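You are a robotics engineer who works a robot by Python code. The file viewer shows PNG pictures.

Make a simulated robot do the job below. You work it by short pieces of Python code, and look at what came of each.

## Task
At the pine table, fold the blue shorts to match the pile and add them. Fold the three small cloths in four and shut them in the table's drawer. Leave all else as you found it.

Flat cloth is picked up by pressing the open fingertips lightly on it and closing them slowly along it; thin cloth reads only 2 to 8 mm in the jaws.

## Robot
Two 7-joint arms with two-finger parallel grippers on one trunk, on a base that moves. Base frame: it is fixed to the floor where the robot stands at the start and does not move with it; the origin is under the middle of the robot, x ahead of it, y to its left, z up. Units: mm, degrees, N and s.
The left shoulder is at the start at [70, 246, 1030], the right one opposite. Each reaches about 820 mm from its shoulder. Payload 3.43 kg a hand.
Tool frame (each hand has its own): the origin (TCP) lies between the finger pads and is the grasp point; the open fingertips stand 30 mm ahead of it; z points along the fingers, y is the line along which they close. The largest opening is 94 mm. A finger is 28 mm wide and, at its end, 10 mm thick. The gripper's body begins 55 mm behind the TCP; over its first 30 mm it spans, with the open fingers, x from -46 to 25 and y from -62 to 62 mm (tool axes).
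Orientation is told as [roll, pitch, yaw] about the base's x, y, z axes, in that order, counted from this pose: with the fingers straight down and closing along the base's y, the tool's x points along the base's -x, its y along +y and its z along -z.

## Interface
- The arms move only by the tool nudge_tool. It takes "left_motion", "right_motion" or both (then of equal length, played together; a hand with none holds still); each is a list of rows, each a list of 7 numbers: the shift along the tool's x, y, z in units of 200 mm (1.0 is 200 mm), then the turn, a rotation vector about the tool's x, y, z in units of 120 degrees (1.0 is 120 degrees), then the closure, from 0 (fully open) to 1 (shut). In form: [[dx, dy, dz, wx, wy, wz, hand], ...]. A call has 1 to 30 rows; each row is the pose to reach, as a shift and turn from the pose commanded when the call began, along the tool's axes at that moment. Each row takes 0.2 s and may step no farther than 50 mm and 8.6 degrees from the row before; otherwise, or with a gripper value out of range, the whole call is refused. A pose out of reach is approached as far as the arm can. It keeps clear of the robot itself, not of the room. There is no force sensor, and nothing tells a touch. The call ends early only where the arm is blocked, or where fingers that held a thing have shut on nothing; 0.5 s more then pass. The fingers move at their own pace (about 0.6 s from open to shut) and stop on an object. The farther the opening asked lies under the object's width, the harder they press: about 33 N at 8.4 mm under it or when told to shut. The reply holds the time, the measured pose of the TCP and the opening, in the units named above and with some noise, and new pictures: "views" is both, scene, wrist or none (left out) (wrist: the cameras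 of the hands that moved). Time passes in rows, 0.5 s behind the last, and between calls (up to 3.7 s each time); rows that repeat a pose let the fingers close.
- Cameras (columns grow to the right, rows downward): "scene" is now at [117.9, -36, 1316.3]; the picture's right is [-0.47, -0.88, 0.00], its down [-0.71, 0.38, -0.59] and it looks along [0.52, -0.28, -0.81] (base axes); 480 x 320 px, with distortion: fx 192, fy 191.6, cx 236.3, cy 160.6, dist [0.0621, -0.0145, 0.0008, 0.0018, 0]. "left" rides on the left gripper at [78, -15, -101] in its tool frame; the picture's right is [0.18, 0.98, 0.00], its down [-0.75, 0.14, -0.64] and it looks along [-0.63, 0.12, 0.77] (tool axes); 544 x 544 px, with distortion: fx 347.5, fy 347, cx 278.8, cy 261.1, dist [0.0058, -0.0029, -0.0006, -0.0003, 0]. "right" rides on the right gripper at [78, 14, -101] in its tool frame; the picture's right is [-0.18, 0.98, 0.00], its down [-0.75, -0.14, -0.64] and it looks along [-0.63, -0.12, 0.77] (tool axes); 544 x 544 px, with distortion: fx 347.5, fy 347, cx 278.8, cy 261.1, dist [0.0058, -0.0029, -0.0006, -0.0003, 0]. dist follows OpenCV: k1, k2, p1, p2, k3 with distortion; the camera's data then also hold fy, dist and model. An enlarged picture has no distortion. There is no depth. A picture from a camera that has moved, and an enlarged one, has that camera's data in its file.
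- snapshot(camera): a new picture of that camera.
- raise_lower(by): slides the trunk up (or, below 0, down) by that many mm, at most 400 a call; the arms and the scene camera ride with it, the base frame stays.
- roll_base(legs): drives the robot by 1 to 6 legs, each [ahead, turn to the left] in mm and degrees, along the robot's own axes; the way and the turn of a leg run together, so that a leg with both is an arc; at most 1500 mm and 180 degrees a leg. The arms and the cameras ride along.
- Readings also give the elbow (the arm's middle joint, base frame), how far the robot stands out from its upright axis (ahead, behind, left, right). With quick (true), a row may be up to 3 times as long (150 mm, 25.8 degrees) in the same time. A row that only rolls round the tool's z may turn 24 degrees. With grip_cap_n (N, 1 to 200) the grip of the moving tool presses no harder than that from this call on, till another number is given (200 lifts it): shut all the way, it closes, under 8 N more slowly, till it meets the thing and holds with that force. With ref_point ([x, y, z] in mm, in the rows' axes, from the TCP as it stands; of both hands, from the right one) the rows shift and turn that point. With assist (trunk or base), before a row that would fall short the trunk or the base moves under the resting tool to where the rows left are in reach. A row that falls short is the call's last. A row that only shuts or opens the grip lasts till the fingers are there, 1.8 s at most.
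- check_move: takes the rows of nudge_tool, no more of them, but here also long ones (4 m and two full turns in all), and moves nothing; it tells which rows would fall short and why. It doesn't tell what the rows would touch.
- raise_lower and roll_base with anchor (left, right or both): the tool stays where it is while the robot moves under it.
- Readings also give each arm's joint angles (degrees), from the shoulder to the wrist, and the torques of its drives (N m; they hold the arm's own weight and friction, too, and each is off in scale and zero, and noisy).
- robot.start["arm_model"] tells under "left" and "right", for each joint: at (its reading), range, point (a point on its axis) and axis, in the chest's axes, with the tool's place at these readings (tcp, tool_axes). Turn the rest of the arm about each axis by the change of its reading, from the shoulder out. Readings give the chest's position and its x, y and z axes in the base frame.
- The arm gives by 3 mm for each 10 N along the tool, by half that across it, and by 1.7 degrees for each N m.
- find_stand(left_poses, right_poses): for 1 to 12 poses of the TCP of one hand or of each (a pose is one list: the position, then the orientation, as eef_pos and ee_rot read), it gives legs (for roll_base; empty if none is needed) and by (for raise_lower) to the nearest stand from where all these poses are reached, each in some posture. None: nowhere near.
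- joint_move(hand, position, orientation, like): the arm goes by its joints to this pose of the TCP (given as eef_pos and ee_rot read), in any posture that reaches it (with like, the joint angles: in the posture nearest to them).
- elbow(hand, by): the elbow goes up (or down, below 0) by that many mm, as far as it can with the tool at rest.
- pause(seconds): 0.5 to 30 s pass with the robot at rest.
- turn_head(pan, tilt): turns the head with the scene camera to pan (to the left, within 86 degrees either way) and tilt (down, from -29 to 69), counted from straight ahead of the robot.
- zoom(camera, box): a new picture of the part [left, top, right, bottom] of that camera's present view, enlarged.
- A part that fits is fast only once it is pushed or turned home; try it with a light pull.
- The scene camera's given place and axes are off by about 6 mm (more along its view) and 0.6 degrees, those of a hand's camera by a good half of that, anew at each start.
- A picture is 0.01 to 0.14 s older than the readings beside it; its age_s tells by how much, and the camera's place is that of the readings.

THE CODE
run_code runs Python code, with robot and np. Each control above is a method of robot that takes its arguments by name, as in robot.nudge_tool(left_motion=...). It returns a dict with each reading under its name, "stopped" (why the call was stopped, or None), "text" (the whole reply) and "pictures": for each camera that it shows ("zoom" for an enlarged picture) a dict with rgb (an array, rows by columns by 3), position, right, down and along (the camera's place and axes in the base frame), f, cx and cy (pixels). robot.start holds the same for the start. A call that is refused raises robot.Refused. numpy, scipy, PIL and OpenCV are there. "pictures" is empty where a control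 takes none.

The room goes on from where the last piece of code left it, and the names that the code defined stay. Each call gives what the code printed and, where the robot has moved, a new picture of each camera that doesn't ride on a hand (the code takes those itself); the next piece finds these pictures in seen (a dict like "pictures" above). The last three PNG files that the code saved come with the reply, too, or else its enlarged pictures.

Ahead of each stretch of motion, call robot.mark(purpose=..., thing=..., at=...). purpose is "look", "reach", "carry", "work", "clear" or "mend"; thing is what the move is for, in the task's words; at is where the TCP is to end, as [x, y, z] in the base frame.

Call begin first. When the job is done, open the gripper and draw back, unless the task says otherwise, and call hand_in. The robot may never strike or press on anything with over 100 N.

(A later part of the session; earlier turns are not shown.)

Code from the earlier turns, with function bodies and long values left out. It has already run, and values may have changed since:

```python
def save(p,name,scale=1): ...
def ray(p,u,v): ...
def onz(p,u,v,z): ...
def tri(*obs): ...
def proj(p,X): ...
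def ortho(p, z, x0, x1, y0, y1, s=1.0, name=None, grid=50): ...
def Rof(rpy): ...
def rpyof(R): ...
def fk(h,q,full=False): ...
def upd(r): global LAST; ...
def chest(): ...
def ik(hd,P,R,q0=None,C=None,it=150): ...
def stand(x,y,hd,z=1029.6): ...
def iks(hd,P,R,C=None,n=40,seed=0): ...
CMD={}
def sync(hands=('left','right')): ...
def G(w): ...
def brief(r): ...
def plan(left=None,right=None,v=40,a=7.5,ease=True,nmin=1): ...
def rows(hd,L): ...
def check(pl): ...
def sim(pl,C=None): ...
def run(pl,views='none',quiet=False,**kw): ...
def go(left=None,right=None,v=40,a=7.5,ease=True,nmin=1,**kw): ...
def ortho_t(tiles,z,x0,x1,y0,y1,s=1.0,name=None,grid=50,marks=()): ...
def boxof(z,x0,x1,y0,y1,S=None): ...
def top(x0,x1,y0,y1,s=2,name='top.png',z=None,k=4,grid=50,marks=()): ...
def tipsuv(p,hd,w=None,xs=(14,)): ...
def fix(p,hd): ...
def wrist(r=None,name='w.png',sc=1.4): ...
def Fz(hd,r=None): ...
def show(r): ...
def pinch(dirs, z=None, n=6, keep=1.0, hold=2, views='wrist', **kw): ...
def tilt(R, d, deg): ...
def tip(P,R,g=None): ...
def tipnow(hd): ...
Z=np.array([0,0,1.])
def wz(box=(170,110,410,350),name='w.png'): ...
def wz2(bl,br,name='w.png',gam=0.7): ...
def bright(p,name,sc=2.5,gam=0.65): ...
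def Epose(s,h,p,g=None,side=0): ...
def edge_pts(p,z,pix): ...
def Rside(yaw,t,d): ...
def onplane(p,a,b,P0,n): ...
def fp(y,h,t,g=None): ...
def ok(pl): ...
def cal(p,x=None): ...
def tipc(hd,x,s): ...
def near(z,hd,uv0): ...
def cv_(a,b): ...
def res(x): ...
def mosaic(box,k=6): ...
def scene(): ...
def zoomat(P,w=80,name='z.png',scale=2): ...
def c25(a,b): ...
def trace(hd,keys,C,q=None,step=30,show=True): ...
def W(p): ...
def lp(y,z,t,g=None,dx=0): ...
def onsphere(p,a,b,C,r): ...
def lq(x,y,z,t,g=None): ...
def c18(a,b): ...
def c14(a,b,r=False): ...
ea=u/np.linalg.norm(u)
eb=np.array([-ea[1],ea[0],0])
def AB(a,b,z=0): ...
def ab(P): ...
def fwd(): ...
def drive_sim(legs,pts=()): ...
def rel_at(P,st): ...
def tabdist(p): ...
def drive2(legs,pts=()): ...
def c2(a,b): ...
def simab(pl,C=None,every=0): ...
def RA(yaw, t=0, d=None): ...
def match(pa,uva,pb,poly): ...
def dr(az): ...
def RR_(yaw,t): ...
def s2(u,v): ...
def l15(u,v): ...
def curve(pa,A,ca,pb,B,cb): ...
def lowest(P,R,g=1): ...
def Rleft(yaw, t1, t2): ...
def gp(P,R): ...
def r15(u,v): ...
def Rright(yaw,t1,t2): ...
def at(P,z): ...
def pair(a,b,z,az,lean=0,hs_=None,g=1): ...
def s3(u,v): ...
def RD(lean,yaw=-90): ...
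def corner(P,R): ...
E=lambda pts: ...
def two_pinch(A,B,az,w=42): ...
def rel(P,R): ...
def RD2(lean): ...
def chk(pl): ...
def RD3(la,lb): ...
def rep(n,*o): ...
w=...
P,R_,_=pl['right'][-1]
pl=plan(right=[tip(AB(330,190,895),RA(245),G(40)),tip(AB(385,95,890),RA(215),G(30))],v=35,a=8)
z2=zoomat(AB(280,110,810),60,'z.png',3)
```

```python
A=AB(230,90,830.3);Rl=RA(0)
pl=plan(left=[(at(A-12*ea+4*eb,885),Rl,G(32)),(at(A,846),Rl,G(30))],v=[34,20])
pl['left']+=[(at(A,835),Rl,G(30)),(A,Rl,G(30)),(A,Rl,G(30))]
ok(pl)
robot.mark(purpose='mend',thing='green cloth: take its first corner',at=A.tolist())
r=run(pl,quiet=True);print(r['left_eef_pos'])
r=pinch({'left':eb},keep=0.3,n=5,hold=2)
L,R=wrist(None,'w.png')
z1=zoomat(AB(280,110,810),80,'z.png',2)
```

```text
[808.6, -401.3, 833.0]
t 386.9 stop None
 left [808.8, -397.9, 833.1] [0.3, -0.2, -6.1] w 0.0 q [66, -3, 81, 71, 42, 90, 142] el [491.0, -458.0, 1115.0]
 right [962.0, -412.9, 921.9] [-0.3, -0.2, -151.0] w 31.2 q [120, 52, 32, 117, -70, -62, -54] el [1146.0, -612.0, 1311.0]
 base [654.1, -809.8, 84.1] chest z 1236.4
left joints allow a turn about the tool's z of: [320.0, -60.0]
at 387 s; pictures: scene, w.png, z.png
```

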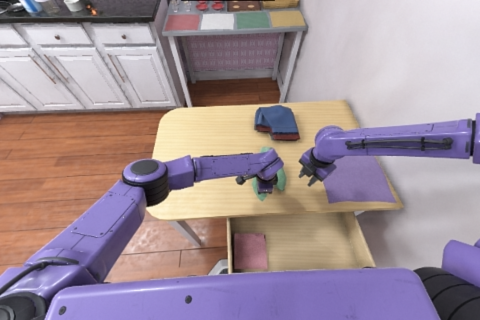

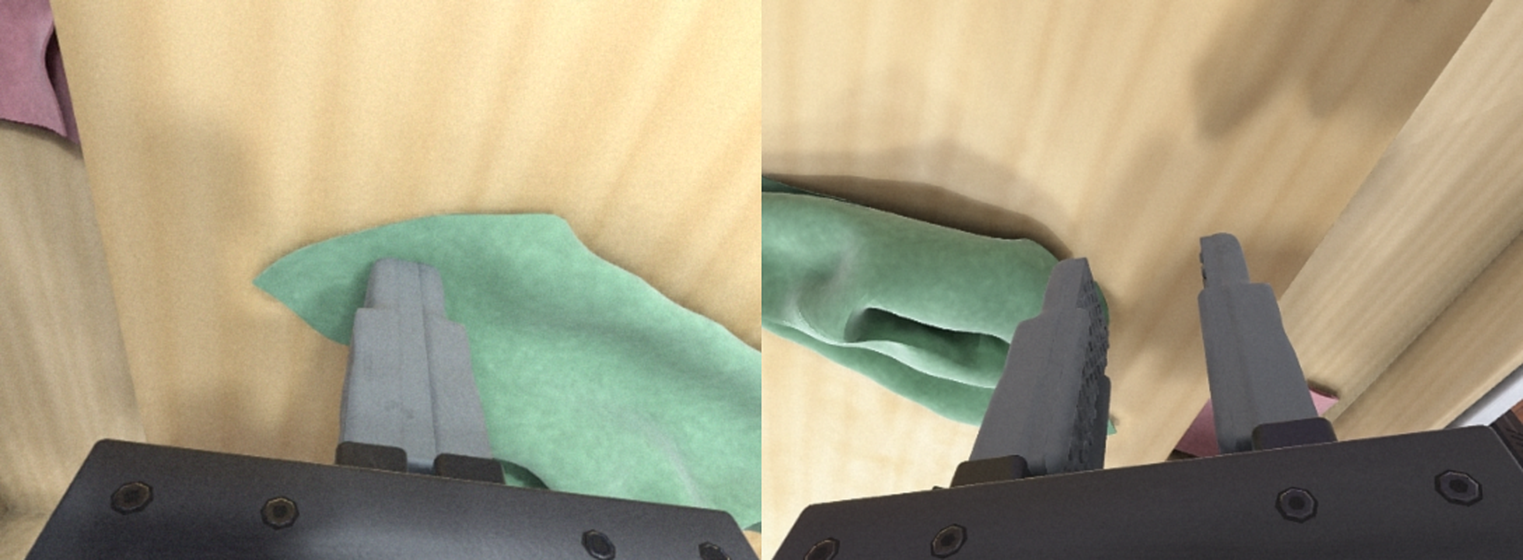

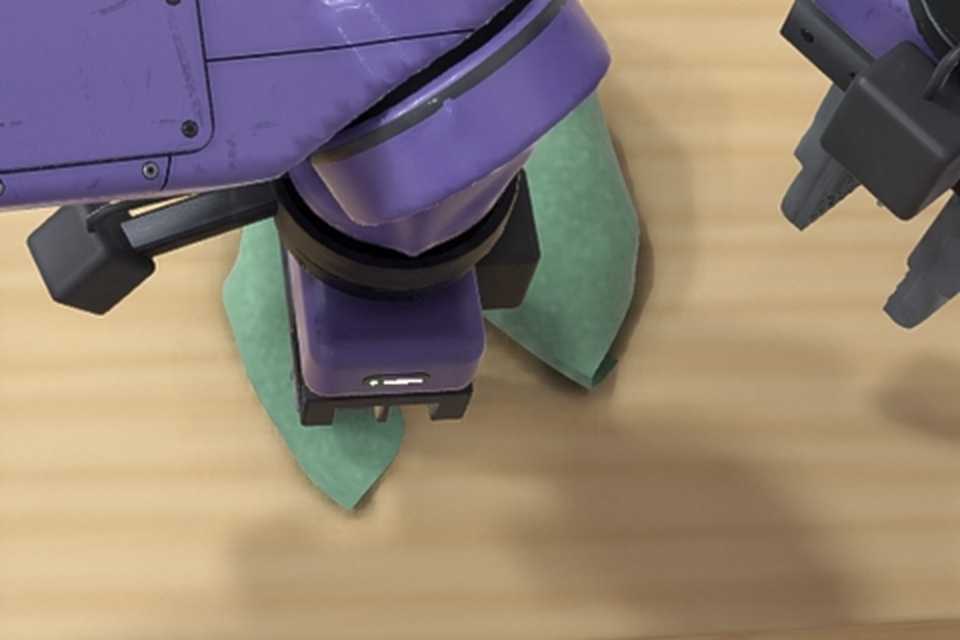

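```python
print('BL',ab(onz(L,*c14(253,283),804)).round())
pl=plan(left=[(AB(150,92,830.8),Rl,1)],right=[tip(AB(372,92,880),RA(190),G(36))],v=20);ok(pl)
robot.mark(purpose='mend',thing='green cloth: spread it',at=AB(150,92,831).tolist())
r=run(pl)
L,R=wrist(None,'w.png')
z1=zoomat(AB(250,150,810),120,'z.png',2)
```

```text
BL [231.  49. 804.]
t 388.9 stop None
 left [729.4, -390.2, 833.3] [0.3, -0.1, -6.0] w 0.0 q [67, 13, 81, 87, 41, 89, 143] el [412.0, -446.0, 1120.0]
 right [949.2, -414.2, 911.5] [-0.2, -0.1, -175.9] w 37.2 q [120, 47, 30, 117, -71, -57, -27] el [1131.0, -595.0, 1319.0]
 base [654.1, -809.8, 84.1] chest z 1236.6
left joints allow a turn about the tool's z of: [330.0, -80.0]
right joints allow a turn about the tool's z of: [310.0, -150.0]
at 389 s; pictures: scene, w.png, z.png
```

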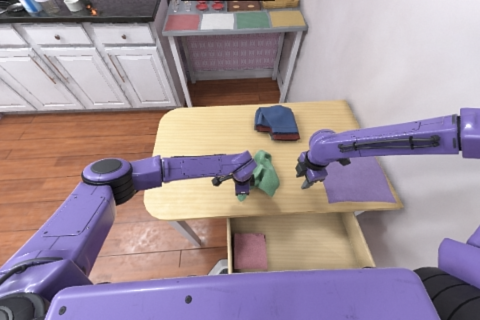

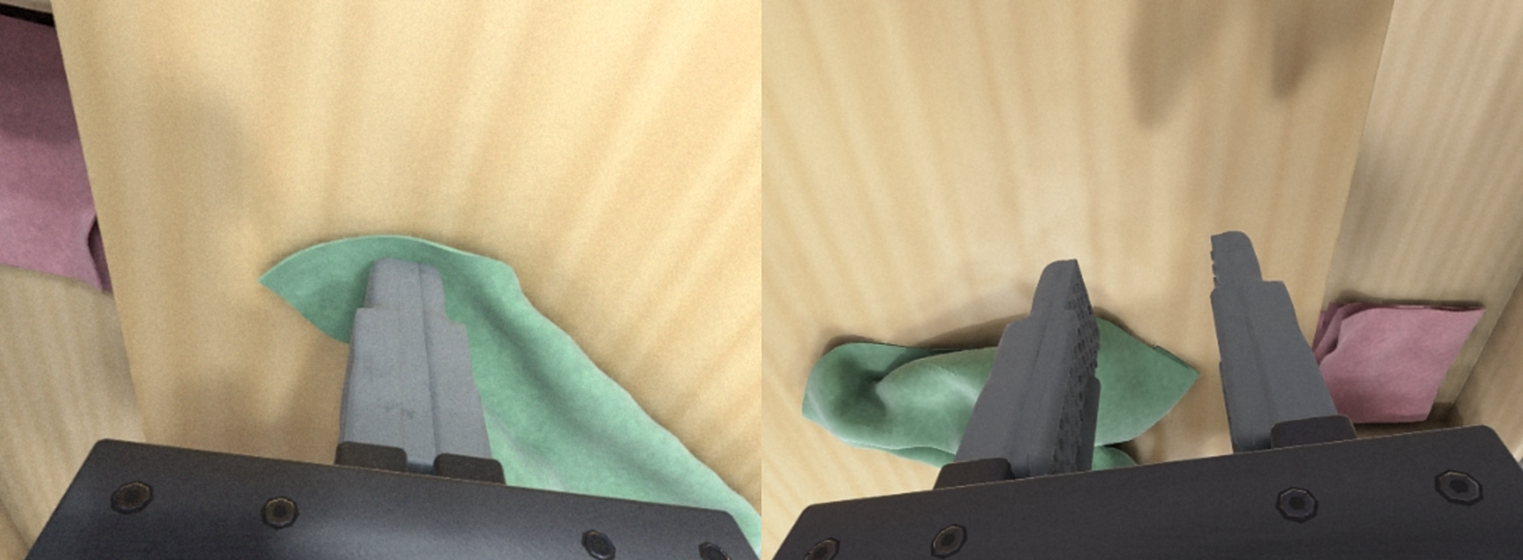

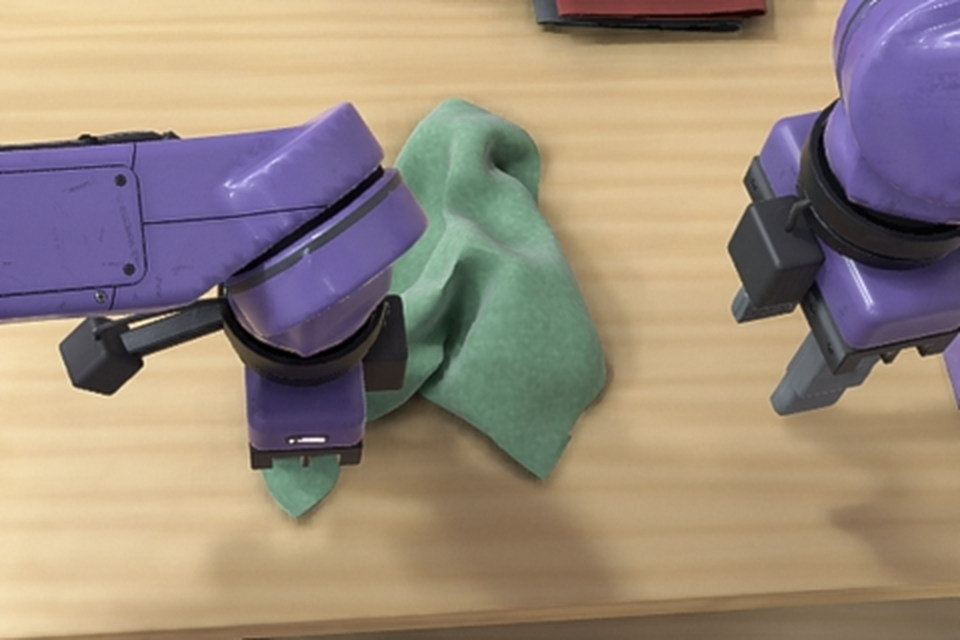

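```python
BLc=onz(L,*c14(260,280),804);Rt=onz(z1,*s2(543,479),805);Rt2=onz(R,*c14(1199,376,True),805);Rc=onz(z1,*s2(570,436),803)
print(ab(BLc).round(),ab(Rt).round(),ab(Rt2).round(),ab(Rc).round(),ab(onz(z1,*s2(470,428),805)).round())
Rl=tilt(RA(0),eb,3);Rr=tilt(RA(180),eb,3)
tA=at(BLc+27*eb-1*ea,800.8);tB=at((Rt+Rt2)/2+28*eb-4*ea,801.3)
A=tip(tA,Rl)[0];B=tip(tB,Rr)[0]
PL=CMD['left'][0]
pl=plan(left=[(PL+10*Z,RA(0),1),(A+14*Z,Rl,G(30))],right=[(B+55*Z+35*ea,Rr,G(32)),(B+16*Z,Rr,G(30))],v=[30,22])
for h,P,R_ in(('left',A,Rl),('right',B,Rr)): pl[h]+=[(P+5*Z,R_,G(30)),(P,R_,G(30)),(P,R_,G(30))]
ok(pl);print(len(pl['left']))
robot.mark(purpose='mend',thing='green cloth: take two corners',at=B.tolist())
r=run(pl,quiet=True);print(r['left_eef_pos'],A.round(1),r['right_eef_pos'],B.round(1))
r=pinch({'left':eb,'right':eb},keep=1,n=5,hold=2)
L,R=wrist(None,'w.png')
```

```text
[150.  50. 804.] [268.  64. 805.] [267.  67. 805.] [286.  87. 803.] [236.  93. 805.]
9
[726.2, -406.6, 833.0] [ 725.9 -407.1  830.8] [840.5, -402.4, 833.5] [ 841.9 -402.8  831.3]
t 393.2 stop None
 left [727.3, -394.1, 832.6] [3.0, 0.3, -6.1] w 1.6 q [67, 13, 79, 90, 38, 89, 146] el [409.0, -446.0, 1120.0]
 right [842.6, -390.0, 833.4] [-3.1, 0.0, 174.0] w 2.3 q [104, 23, 36, 105, -81, -46, 1] el [1035.0, -505.0, 1277.0]
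 base [654.1, -809.8, 84.1] chest z 1236.1
left joints allow a turn about the tool's z of: [330.0, -80.0]
right joints allow a turn about the tool's z of: [270.0, -170.0]
at 393 s; pictures: scene, w.png
```

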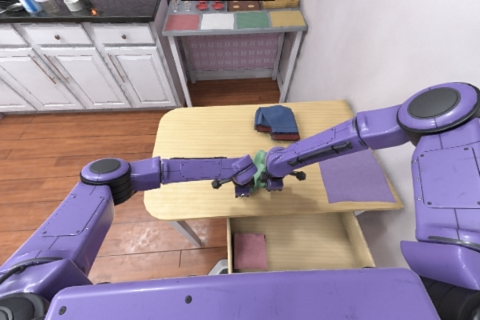

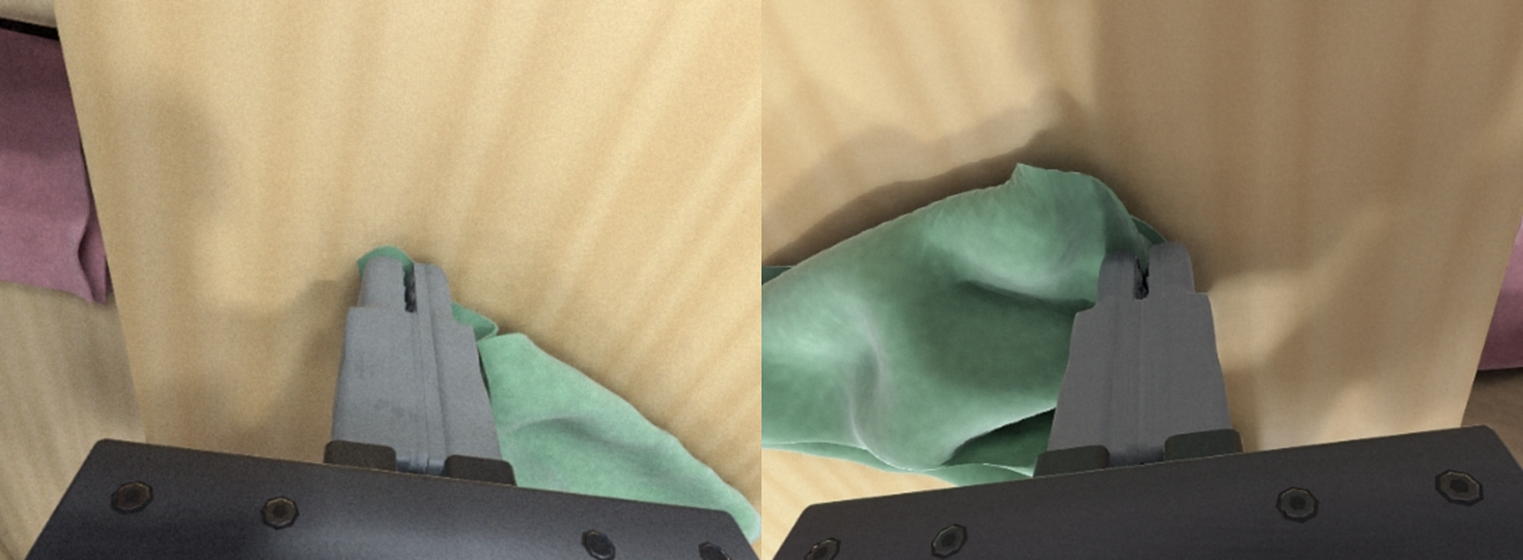

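```python
def pair2(a,b,z,half,inw,lean=0,az=0,g=1):
    c=AB(a,b,z);u=dr(az);n=dr(az+90)
    Rl=tilt(tilt(RA(az),u,inw),n,lean);Rr=tilt(tilt(RA(az+180),-u,inw),n,lean)
    return tip(c-half*u,Rl,g),tip(c+half*u,Rr,g)
Wp=[pair2(208,102,840,62,3,3,6),pair2(220,150,940,76,14,3,3),pair2(235,250,1065,90,22,6,0)]
pl=plan(left=[w[0] for w in Wp],right=[w[1] for w in Wp],v=[20,30,34]);simab(pl);ok(pl)
robot.mark(purpose='mend',thing='green cloth: shake it out by two corners',at=Wp[-1][1][0].tolist())
r=run(pl)
L,R=wrist(None,'w.png')
z1=zoomat(AB(235,245,960),140,'z.png',2)
```

```text
left end q [ 84.  20. 103.  77.  62.  93. 117.] worst 0.1 elbow ab [-220.    3. 1121.] [-168.   21. 1216.] max dq 6.0
right end q [119.  47.  54.  88. -32. -73. -44.] worst 0.2 elbow ab [ 473.  -71. 1280.] [ 572.    7. 1327.] max dq 6.0
t 396.9 stop None
 left [729.9, -235.6, 1094.5] [6.8, -21.9, -8.5] w 1.6 q [85, 20, 102, 78, 62, 93, 118] el [376.0, -425.0, 1218.0]
 right [929.8, -257.2, 1093.8] [-6.6, -21.9, 176.5] w 2.3 q [119, 47, 55, 88, -32, -73, -44] el [1124.0, -590.0, 1326.0]
 base [654.1, -809.8, 84.1] chest z 1236.3
left joints allow a turn about the tool's z of: [290.0, -60.0]
right joints allow a turn about the tool's z of: [270.0, -140.0]
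at 399 s; pictures: scene, w.png, z.png
```

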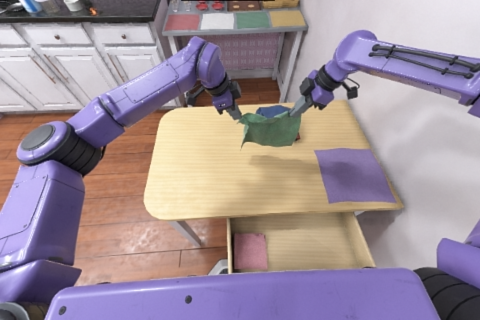

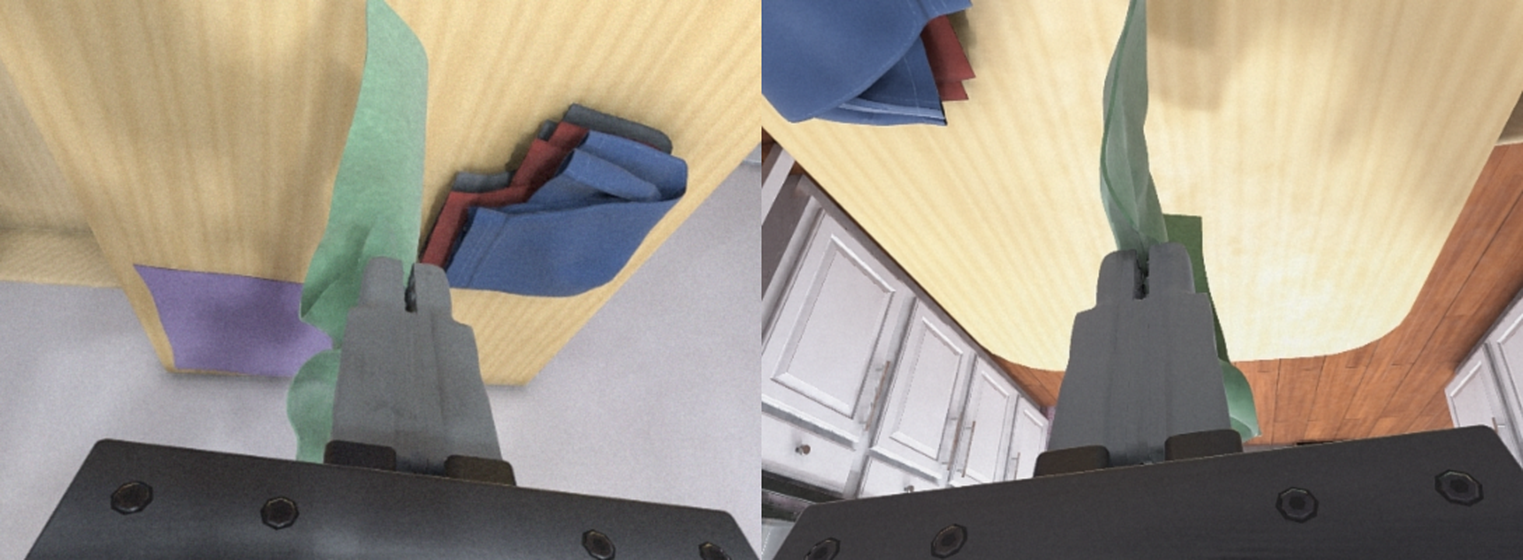

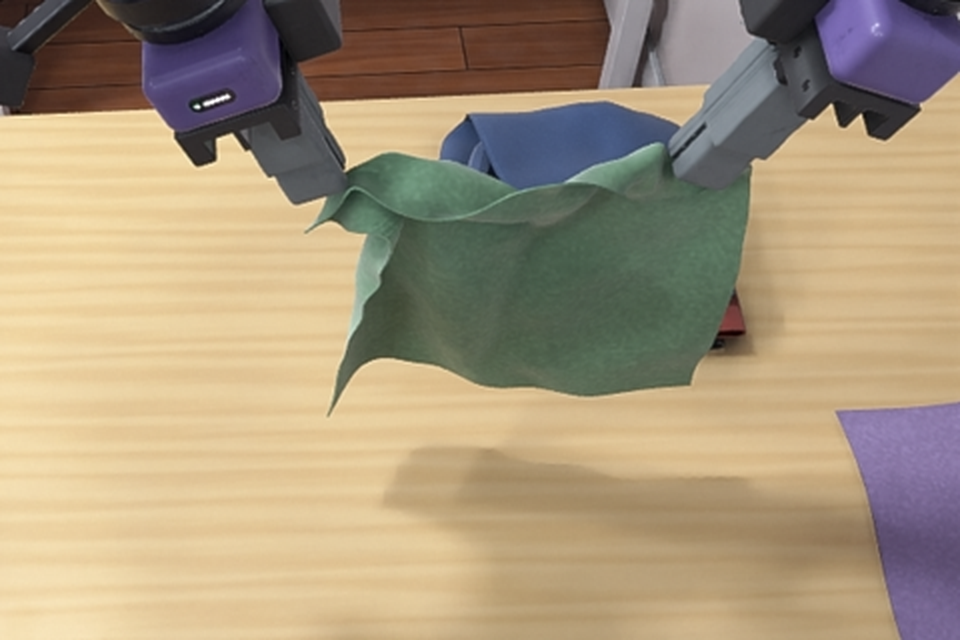

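```python
print([ab(onplane(z1,*s2(u,v),AB(0,245,0),eb)).round() for u,v in((580,395),(690,385),(380,360),(750,172))])
Wp=[pair2(215,130,1065,95,22,6),pair2(200,25,1048,98,22,8),pair2(200,50,1012,99,22,6),pair2(200,130,955,99,22,3),pair2(200,215,878,99,22,0),pair2(200,280,815,99,22,0)]
print(lowest(*Wp[-1][0]))
pl=plan(left=[w[0] for w in Wp],right=[w[1] for w in Wp],v=[40,34,18,28,30,24]);simab(pl);ok(pl);print(len(pl['left']))
robot.mark(purpose='mend',thing='green cloth: lay it flat',at=Wp[-1][1][0].tolist())
r=run(pl)
L,R=wrist(None,'w.png')
z1=zoomat(AB(200,160,810),130,'z.png',2)
```

```text
[array([300., 245., 884.]), array([365., 245., 889.]), array([179., 245., 927.]), array([ 353.,  245., 1063.])]
{'tip': 809.8, 'fing': 842.2, 'body': 884.4, 'cam': 881.2}
left end q [64. 10. 99. 45. 68. 75. 98.] worst 0.2 elbow ab [-310.  -41. 1115.] [-146.   17. 1215.] max dq 12.0
right end q [ 82.  27.  60.  54. -33. -61. -64.] worst 0.1 elbow ab [ 477. -201. 1186.] [ 650.    5. 1329.] max dq 11.0
21
t 404.8 stop None
 left [689.0, -197.1, 845.1] [0.1, -22.0, -6.1] w 1.6 q [65, 10, 97, 45, 70, 74, 98] el [425.0, -446.0, 1118.0]
 right [906.1, -220.4, 844.3] [-0.4, -22.1, 174.2] w 2.3 q [83, 27, 59, 55, -33, -60, -64] el [1046.0, -512.0, 1187.0]
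 base [654.1, -809.8, 84.1] chest z 1235.4
left joints allow a turn about the tool's z of: [270.0, -80.0]
right joints allow a turn about the tool's z of: [270.0, -120.0]
at 405 s; pictures: scene, w.png, z.png
```

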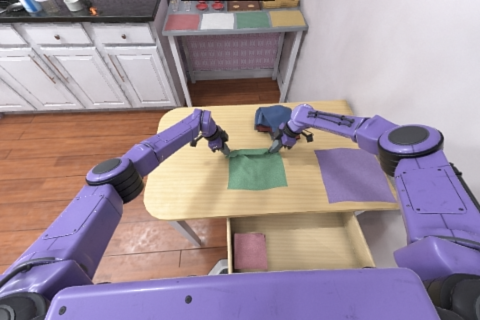

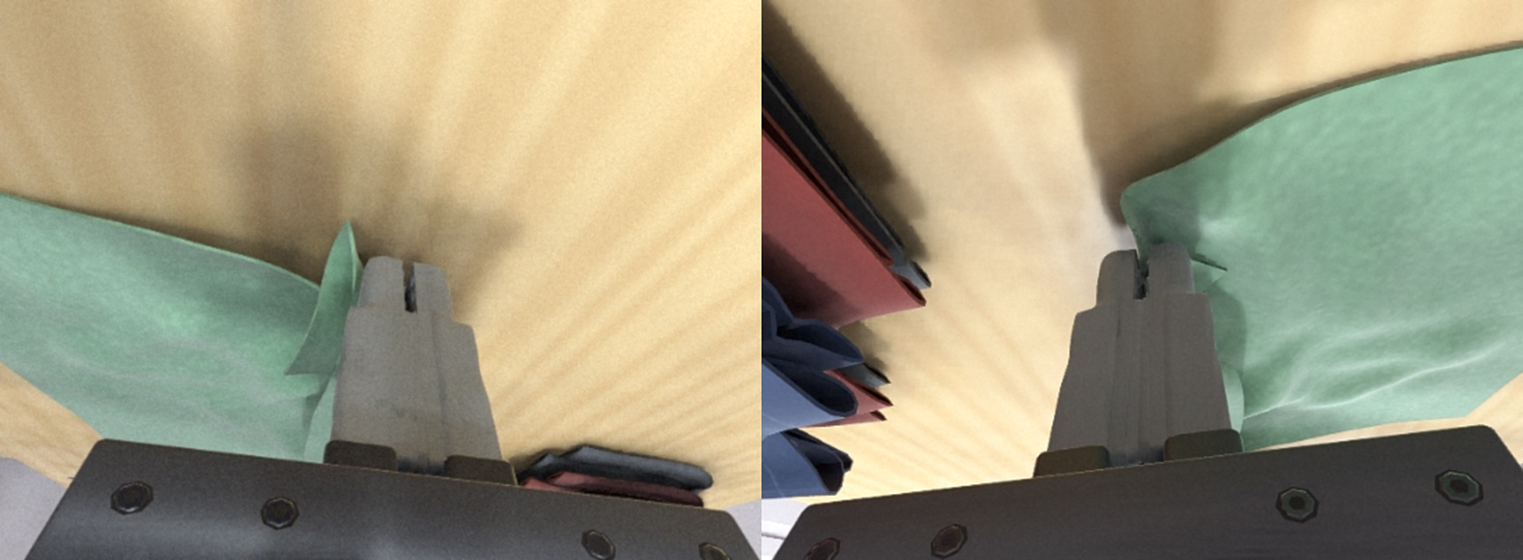

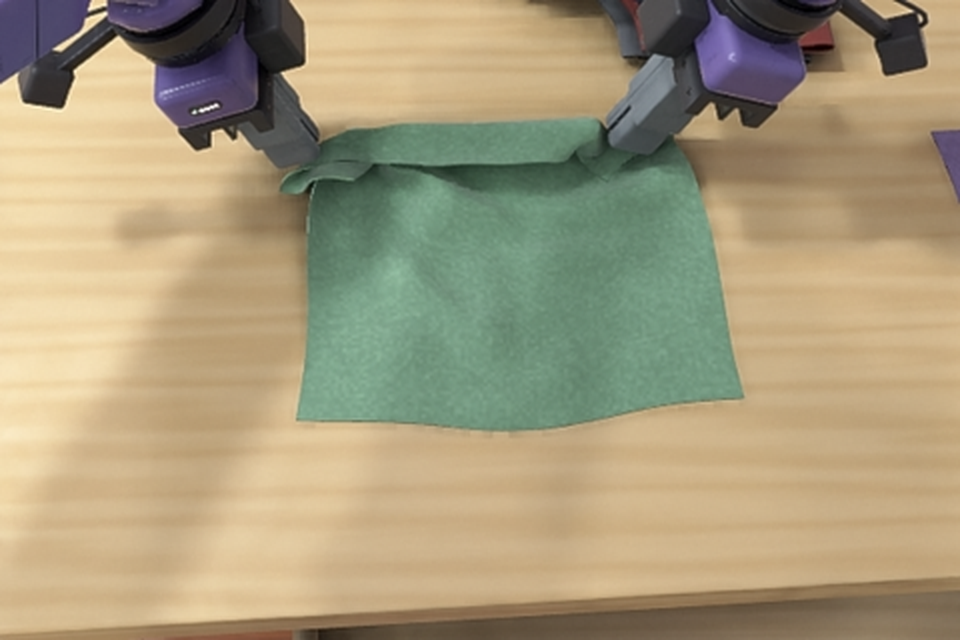

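```python
N1=onz(z1,*s2(297,420),803);N2=onz(z1,*s2(744,398),803)
print(ab(N1).round(),ab(N2).round(),ab(onz(z1,*s2(520,431),803)).round(),ab(onz(z1,*s2(310,250),803)).round(),ab(onz(z1,*s2(712,240),803)).round())
PL,RL,_=CMD['left'];PR,RR,_=CMD['right']
pre={h:[(P+2*Z,R_,G(14)),(P+4*Z,R_,G(26)),(P+20*Z-6*R_[:,2]+4*eb,R_,G(28))] for h,P,R_ in(('left',PL,RL),('right',PR,RR))}
C0=dict(CMD);CMD['left']=pre['left'][-1];CMD['right']=pre['right'][-1]
pl=plan(left=[tip(AB(95,275,868),RR_(0,12),G(36)),tip(AB(112,222,875),RA(0),G(42))],right=[tip(AB(312,275,868),RR_(180,12),G(36)),tip(AB(345,222,875),RA(180),G(42))],v=28)
CMD.update(C0);pl={h:pre[h]+pl[h] for h in pl};simab(pl);ok(pl)
robot.mark(purpose='reach',thing='green cloth: both ends of its middle line',at=AB(330,225,830).tolist())
r=run(pl)
L,R=wrist(None,'w.png')
z1=zoomat(AB(220,220,810),130,'z.png',2)
```

```text
[ 93. 109. 803.] [340. 108. 803.] [214.  95. 803.] [103. 217. 803.] [341. 210. 803.]
left end q [ 78.  10.  83.  66.  56.  92. 120.] worst 0.0 elbow ab [-156.    5. 1118.] [-147.   23. 1173.] max dq 6.0
right end q [107.  30.  40.  84. -50. -61. -34.] worst 0.0 elbow ab [ 477.   -6. 1187.] [ 497.    7. 1289.] max dq 8.0
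t 407.0 stop None
 left [704.7, -257.6, 906.6] [0.4, 0.2, -6.0] w 41.6 q [79, 10, 83, 67, 56, 92, 121] el [425.0, -428.0, 1174.0]
 right [935.7, -282.6, 906.2] [-0.3, -0.2, 174.0] w 40.3 q [108, 31, 40, 85, -51, -61, -34] el [1066.0, -526.0, 1290.0]
 base [654.1, -809.8, 84.1] chest z 1233.6
left joints allow a turn about the tool's z of: [290.0, -90.0]
right joints allow a turn about the tool's z of: [270.0, -150.0]
at 407 s; pictures: scene, w.png, z.png
```

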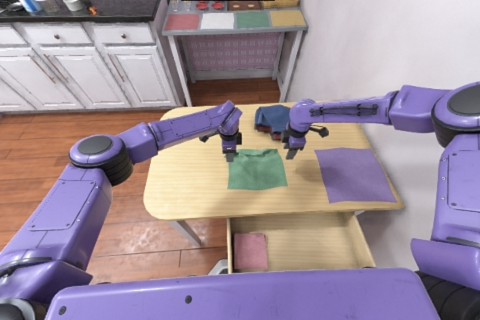

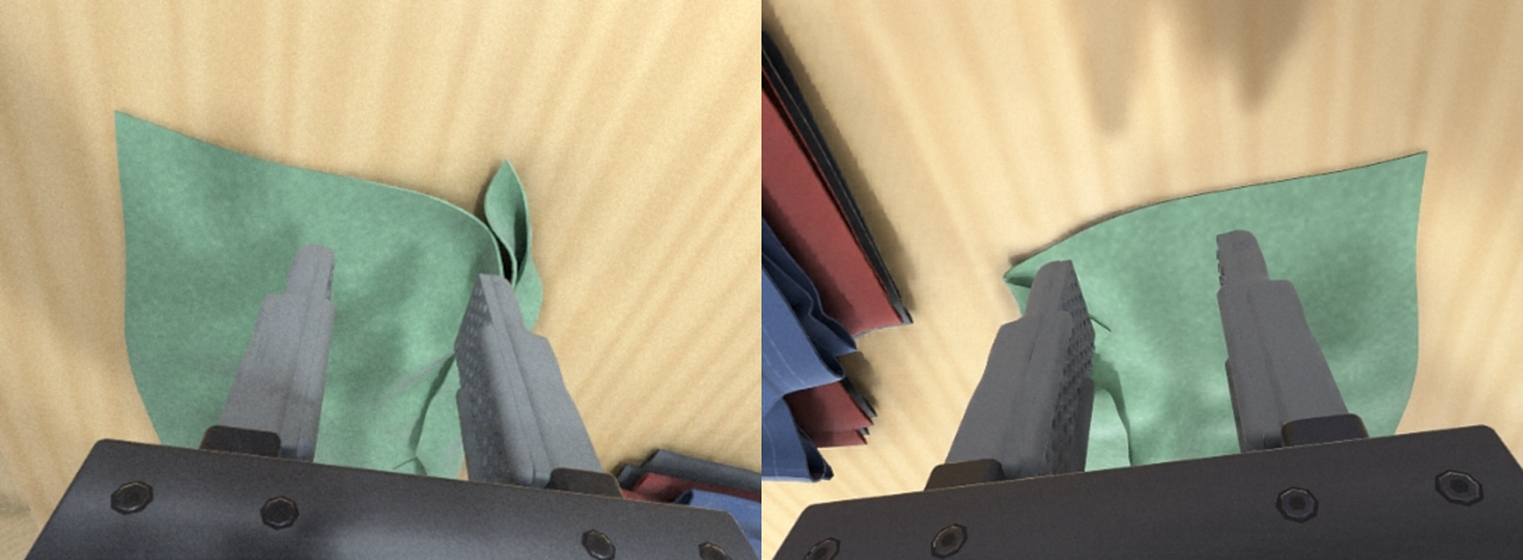

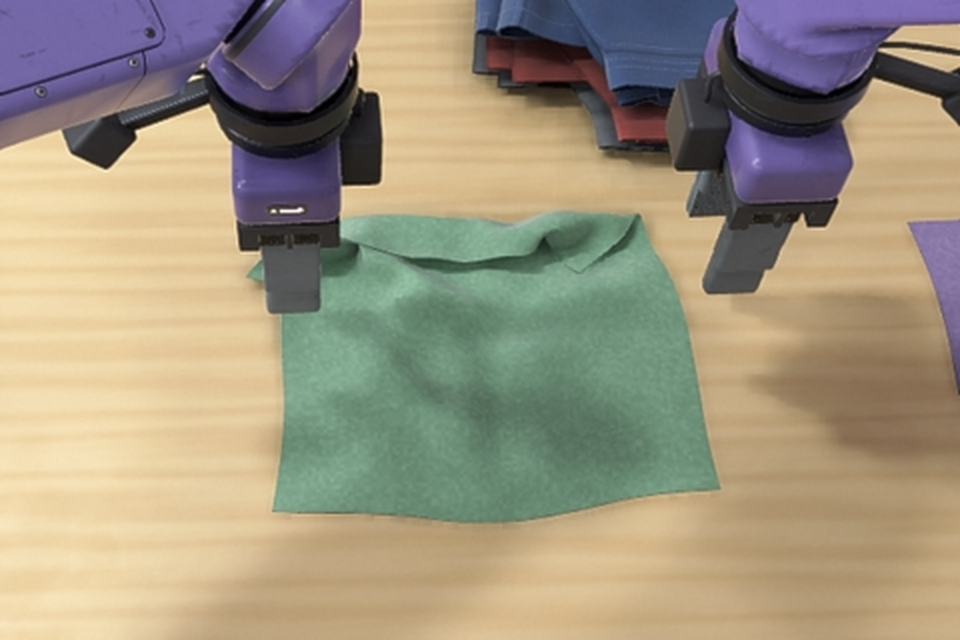

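```python
print('left edge',[ab(onz(L,*c14(u,v),z)).round() for u,v,z in((115,110,803),(270,160,803),(380,180,803),(440,198,806),(475,217,810))])
print('right edge',[ab(onz(R,*c14(u,v,True),z)).round() for u,v,z in((1427,152,803),(1250,186,803),(1150,203,803),(1060,240,803),(1005,272,806))])
k,e=tri((L,*c14(507,159)),(z1,*s2(247,276)));print('left corner',ab(k).round(),e)
k,e=tri((R,*c14(1111,331,True)),(z1,*s2(578,272)));print('right corner',ab(k).round(),e)
print('lip edge',[ab(onz(z1,*s2(u,v),812)).round() for u,v in((370,248),(450,261),(530,256))],'far fold',[ab(onz(z1,*s2(u,v),812)).round() for u,v in((370,214),(480,221),(600,212))])
z2=zoomat(AB(210,270,810),90,'z.png',3)
```

```text
left edge [array([ 93., 112., 803.]), array([101., 169., 803.]), array([101., 213., 803.]), array([103., 239., 806.]), array([106., 255., 810.])]
right edge [array([342., 111., 803.]), array([342., 181., 803.]), array([342., 224., 803.]), array([333., 267., 803.]), array([323., 296., 806.])]
left corner [ 82. 260. 810.] [0.4, 0.4]
right corner [281. 255. 804.] [0.8, 0.8]
lip edge [array([156., 274., 812.]), array([204., 262., 812.]), array([252., 263., 812.])] far fold [array([158., 299., 812.]), array([225., 290., 812.]), array([299., 293., 812.])]
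at 407 s; pictures: z.png
```

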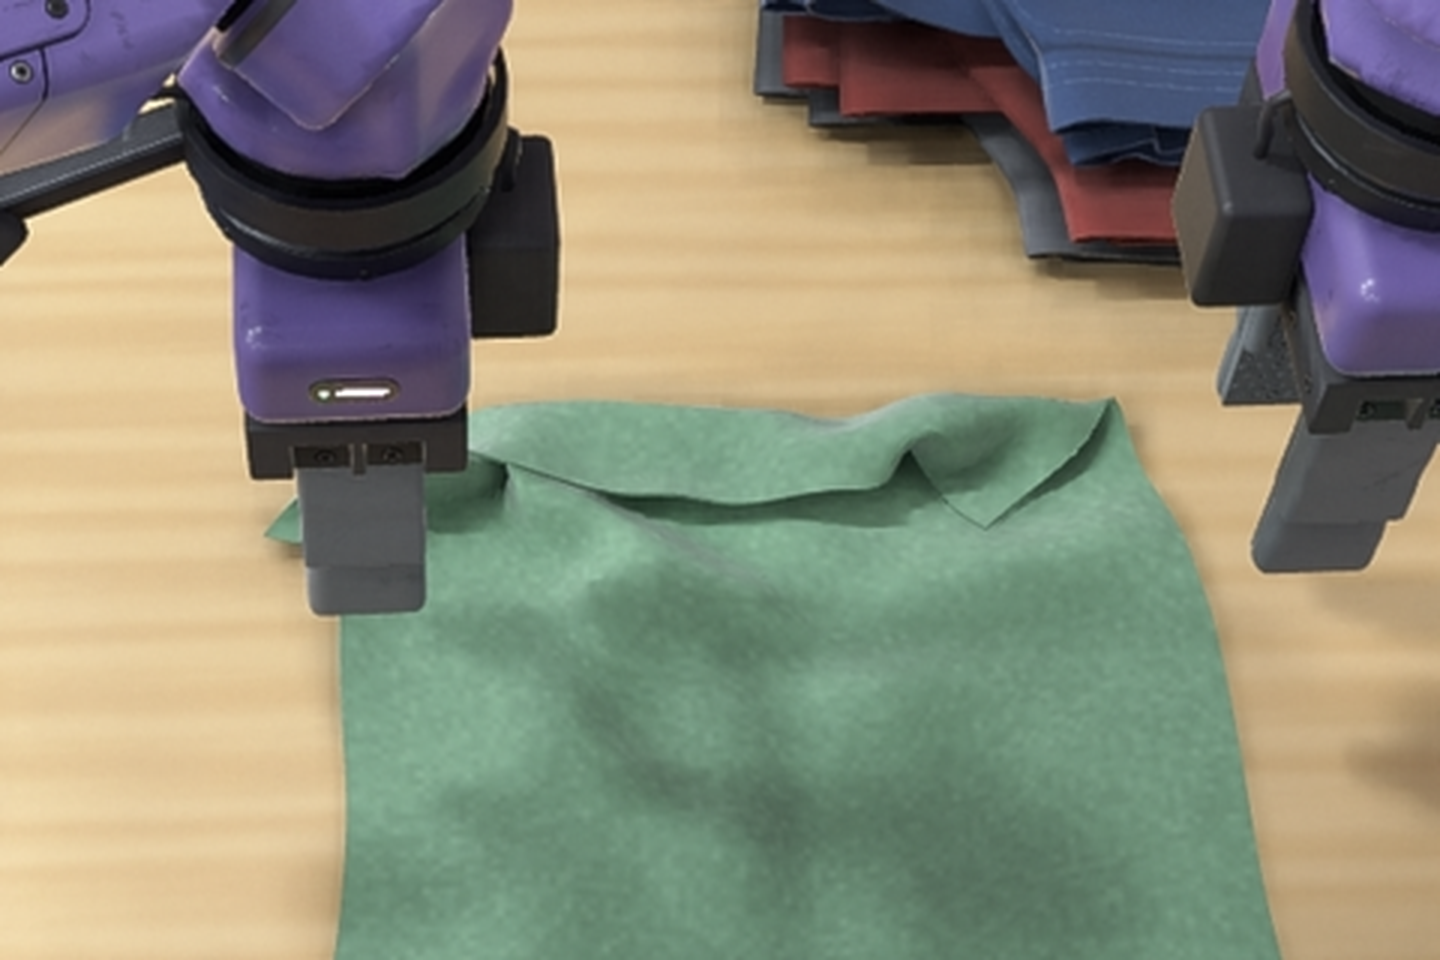

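```python
A=AB(120,233,830.3);B=AB(324,232,830.3);Rl=RA(0);Rr=RA(180)
pl=plan(left=[(at(A-10*eb,846),Rl,G(35))],right=[(at(B-6*eb,846),Rr,G(35))],v=26)
for h,P,R_ in(('left',A,Rl),('right',B,Rr)): pl[h]+=[(at(P-4*eb,837),R_,G(35)),(at(P,834),R_,G(35)),(P,R_,G(35)),(P,R_,G(35))]
ok(pl);r=run(pl,quiet=True);print(r['left_eef_pos'],r['right_eef_pos'])
robot.mark(purpose='work',thing='green cloth: first fold',at=A.tolist())
r=pinch({'left':eb,'right':eb},keep=0,n=6,hold=2)
L,R=wrist(r,'w.png')
```

```text
[714.0, -247.3, 832.3] [915.0, -269.4, 832.3]
t 412.1 stop None
 left [713.9, -246.9, 832.4] [0.2, 0.1, -6.0] w 0.0 q [70, 2, 82, 50, 56, 84, 117] el [467.0, -444.0, 1136.0]
 right [915.2, -269.9, 832.4] [-0.4, -0.3, 173.9] w 2.3 q [94, 24, 42, 73, -53, -56, -36] el [1034.0, -501.0, 1236.0]
 base [654.1, -809.8, 84.1] chest z 1236.6
left joints allow a turn about the tool's z of: [290.0, -60.0]
right joints allow a turn about the tool's z of: [270.0, -140.0]
at 412 s; pictures: scene, w.png
```

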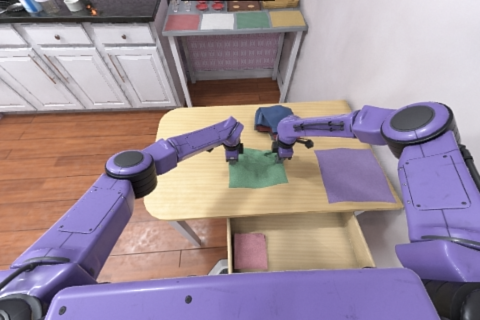

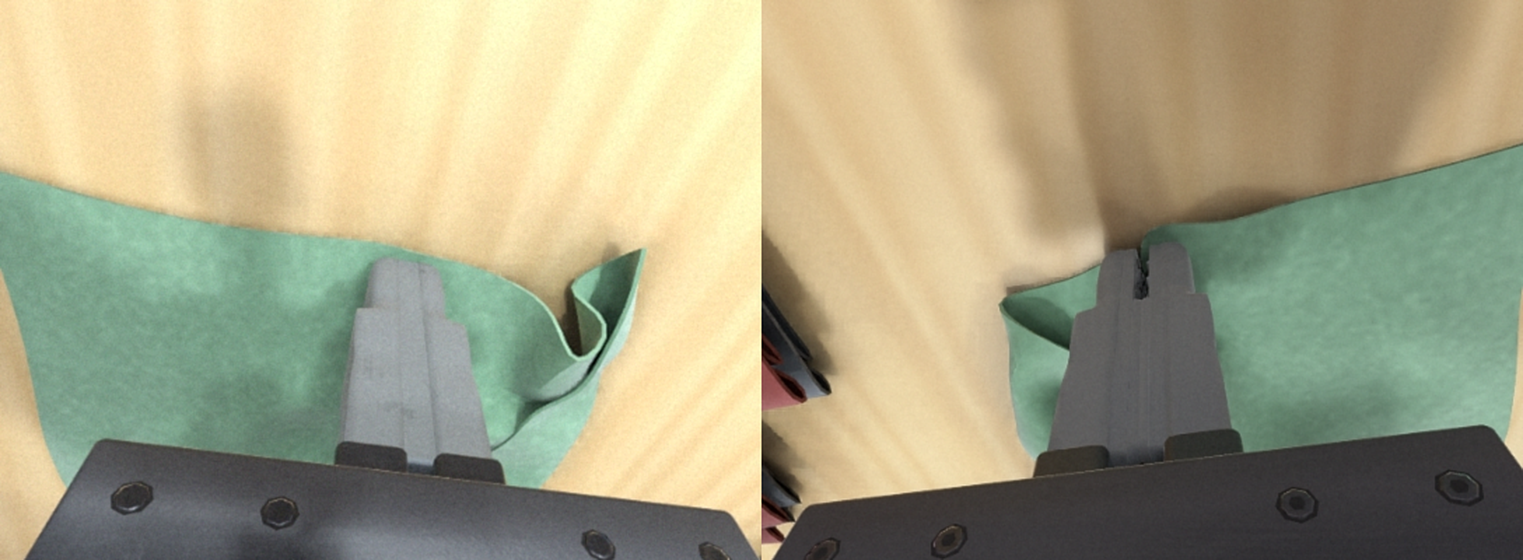

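```python
z1=zoomat(AB(210,200,810),110,'z.png',2)
lz=fix(robot.zoom(camera='left',box=[0,60,500,400])['pictures']['zoom'],'left')
print('left edge',[ab(onz(L,*c14(u,v),z)).round() for u,v,z in((0,171,803),(200,219,803),(370,241,803),(480,268,803),(525,288,805))])
```

```text
left edge [array([ 99., 126., 803.]), array([103., 175., 803.]), array([101., 221., 803.]), array([104., 254., 803.]), array([107., 269., 805.])]
at 412 s; pictures: z.png
```

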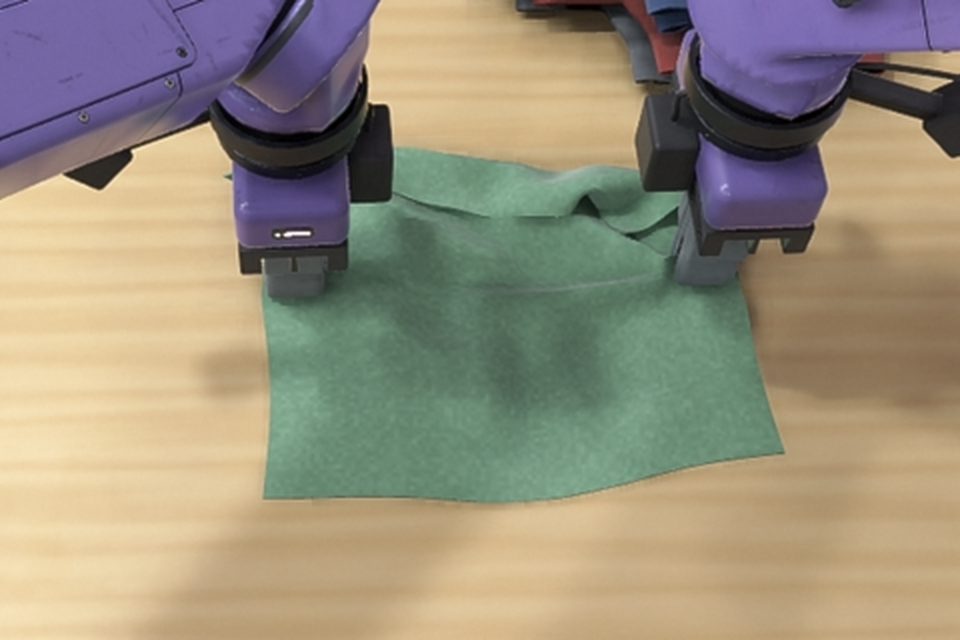

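```python
N1=onz(z1,*s2(263,498),803);N2=onz(z1,*s2(784,453),803);print(ab(N1).round(),ab(N2).round())
A=AB(120,ab(N1)[1]+124,829.0);Rl=tilt(RA(0),-eb,0.4)
P0=CMD['left'][0]
pl={'left':[(at(P0,837),Rl,G(8)),(at((P0+A)/2,839),Rl,G(28)),(at(A,837),Rl,G(46)),(at(A,834),Rl,G(46)),(A,Rl,G(46)),(A,Rl,G(46))]}
ok(pl)
robot.mark(purpose='mend',thing='green cloth: pinch the middle again',at=A.tolist())
r=run(pl,quiet=True);print(r['left_eef_pos'],ab(A))
r=pinch({'left':eb},keep=0,n=6,hold=2)
L,R=wrist(None,'w.png')
z1=zoomat(AB(210,200,810),110,'z.png',2)
```

```text
[ 98. 114. 803.] [346. 124. 803.]
[714.8, -242.0, 832.1] [120.         238.20548634 829.        ]
t 416.7 stop None
 left [714.8, -242.2, 832.1] [-0.3, 0.1, -6.1] w 2.6 q [70, 0, 82, 46, 56, 84, 114] el [474.0, -445.0, 1136.0]
 right [915.2, -270.0, 832.4] [-0.4, -0.3, 173.9] w 2.3 q [94, 24, 42, 73, -53, -56, -36] el [1034.0, -501.0, 1236.0]
 base [654.1, -809.8, 84.1] chest z 1236.6
left joints allow a turn about the tool's z of: [290.0, -60.0]
at 417 s; pictures: scene, w.png, z.png
```

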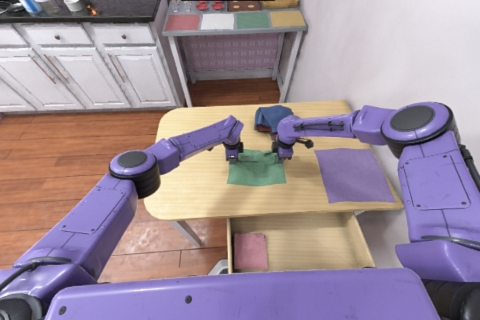

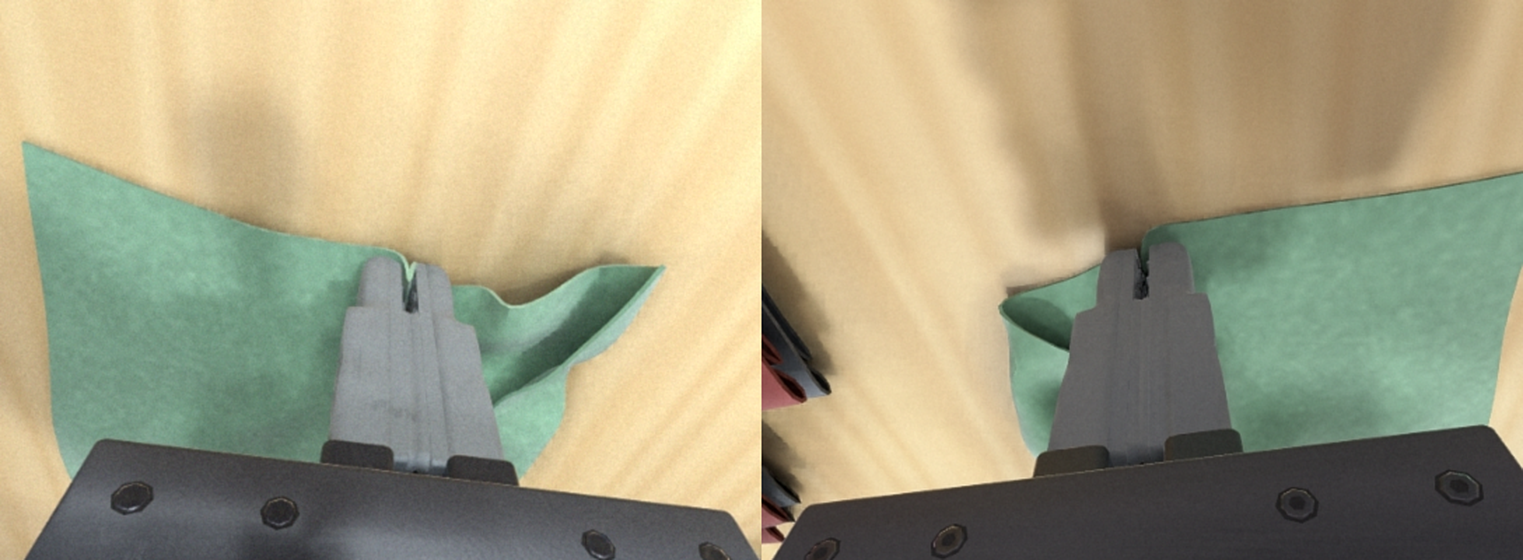

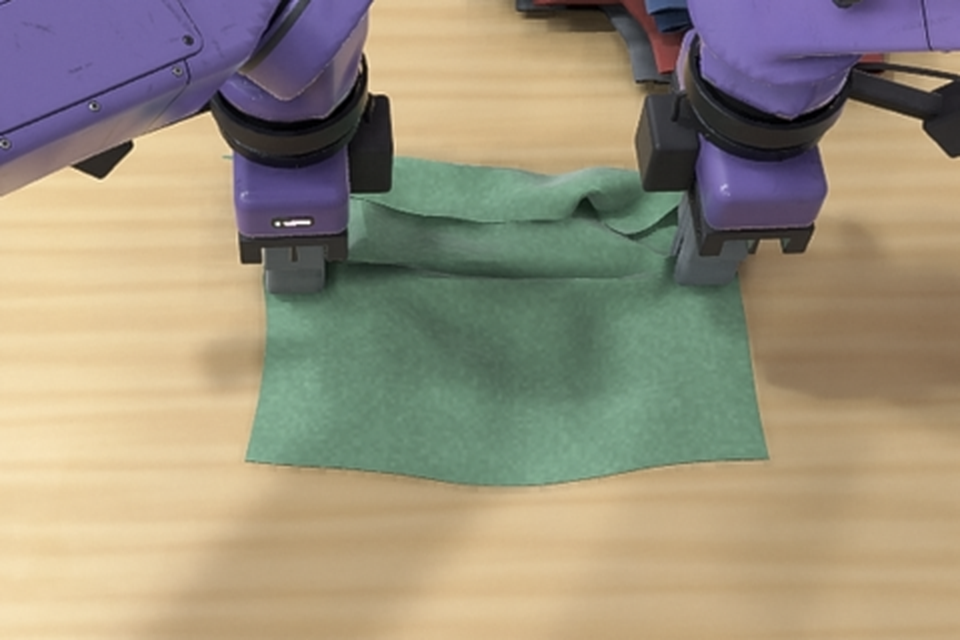

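```python
hs=np.linalg.norm((B-A)[:2])/2
Wp=[pair(222,233,868,-1.5),pair(215,228,938,0,4)]
pl=plan(left=[w[0] for w in Wp],right=[w[1] for w in Wp],v=[24,28]);ok(pl)
robot.mark(purpose='work',thing='green cloth: first fold',at=Wp[-1][0][0].tolist())
r=run(pl)
L,R=wrist(None,'w.png')
z1=zoomat(AB(215,228,880),110,'z.png',2)
```

```text
t 418.7 stop None
 left [706.6, -253.9, 969.5] [4.2, -0.1, -6.2] w 2.6 q [84, 14, 85, 74, 53, 96, 122] el [410.0, -423.0, 1204.0]
 right [908.1, -275.5, 968.7] [-4.2, -0.1, 173.8] w 2.3 q [116, 30, 41, 91, -51, -64, -27] el [1062.0, -534.0, 1328.0]
 base [654.1, -809.8, 84.1] chest z 1236.0
left joints allow a turn about the tool's z of: [300.0, -100.0]
right joints allow a turn about the tool's z of: [260.0, -160.0]
at 420 s; pictures: scene, w.png, z.png
```

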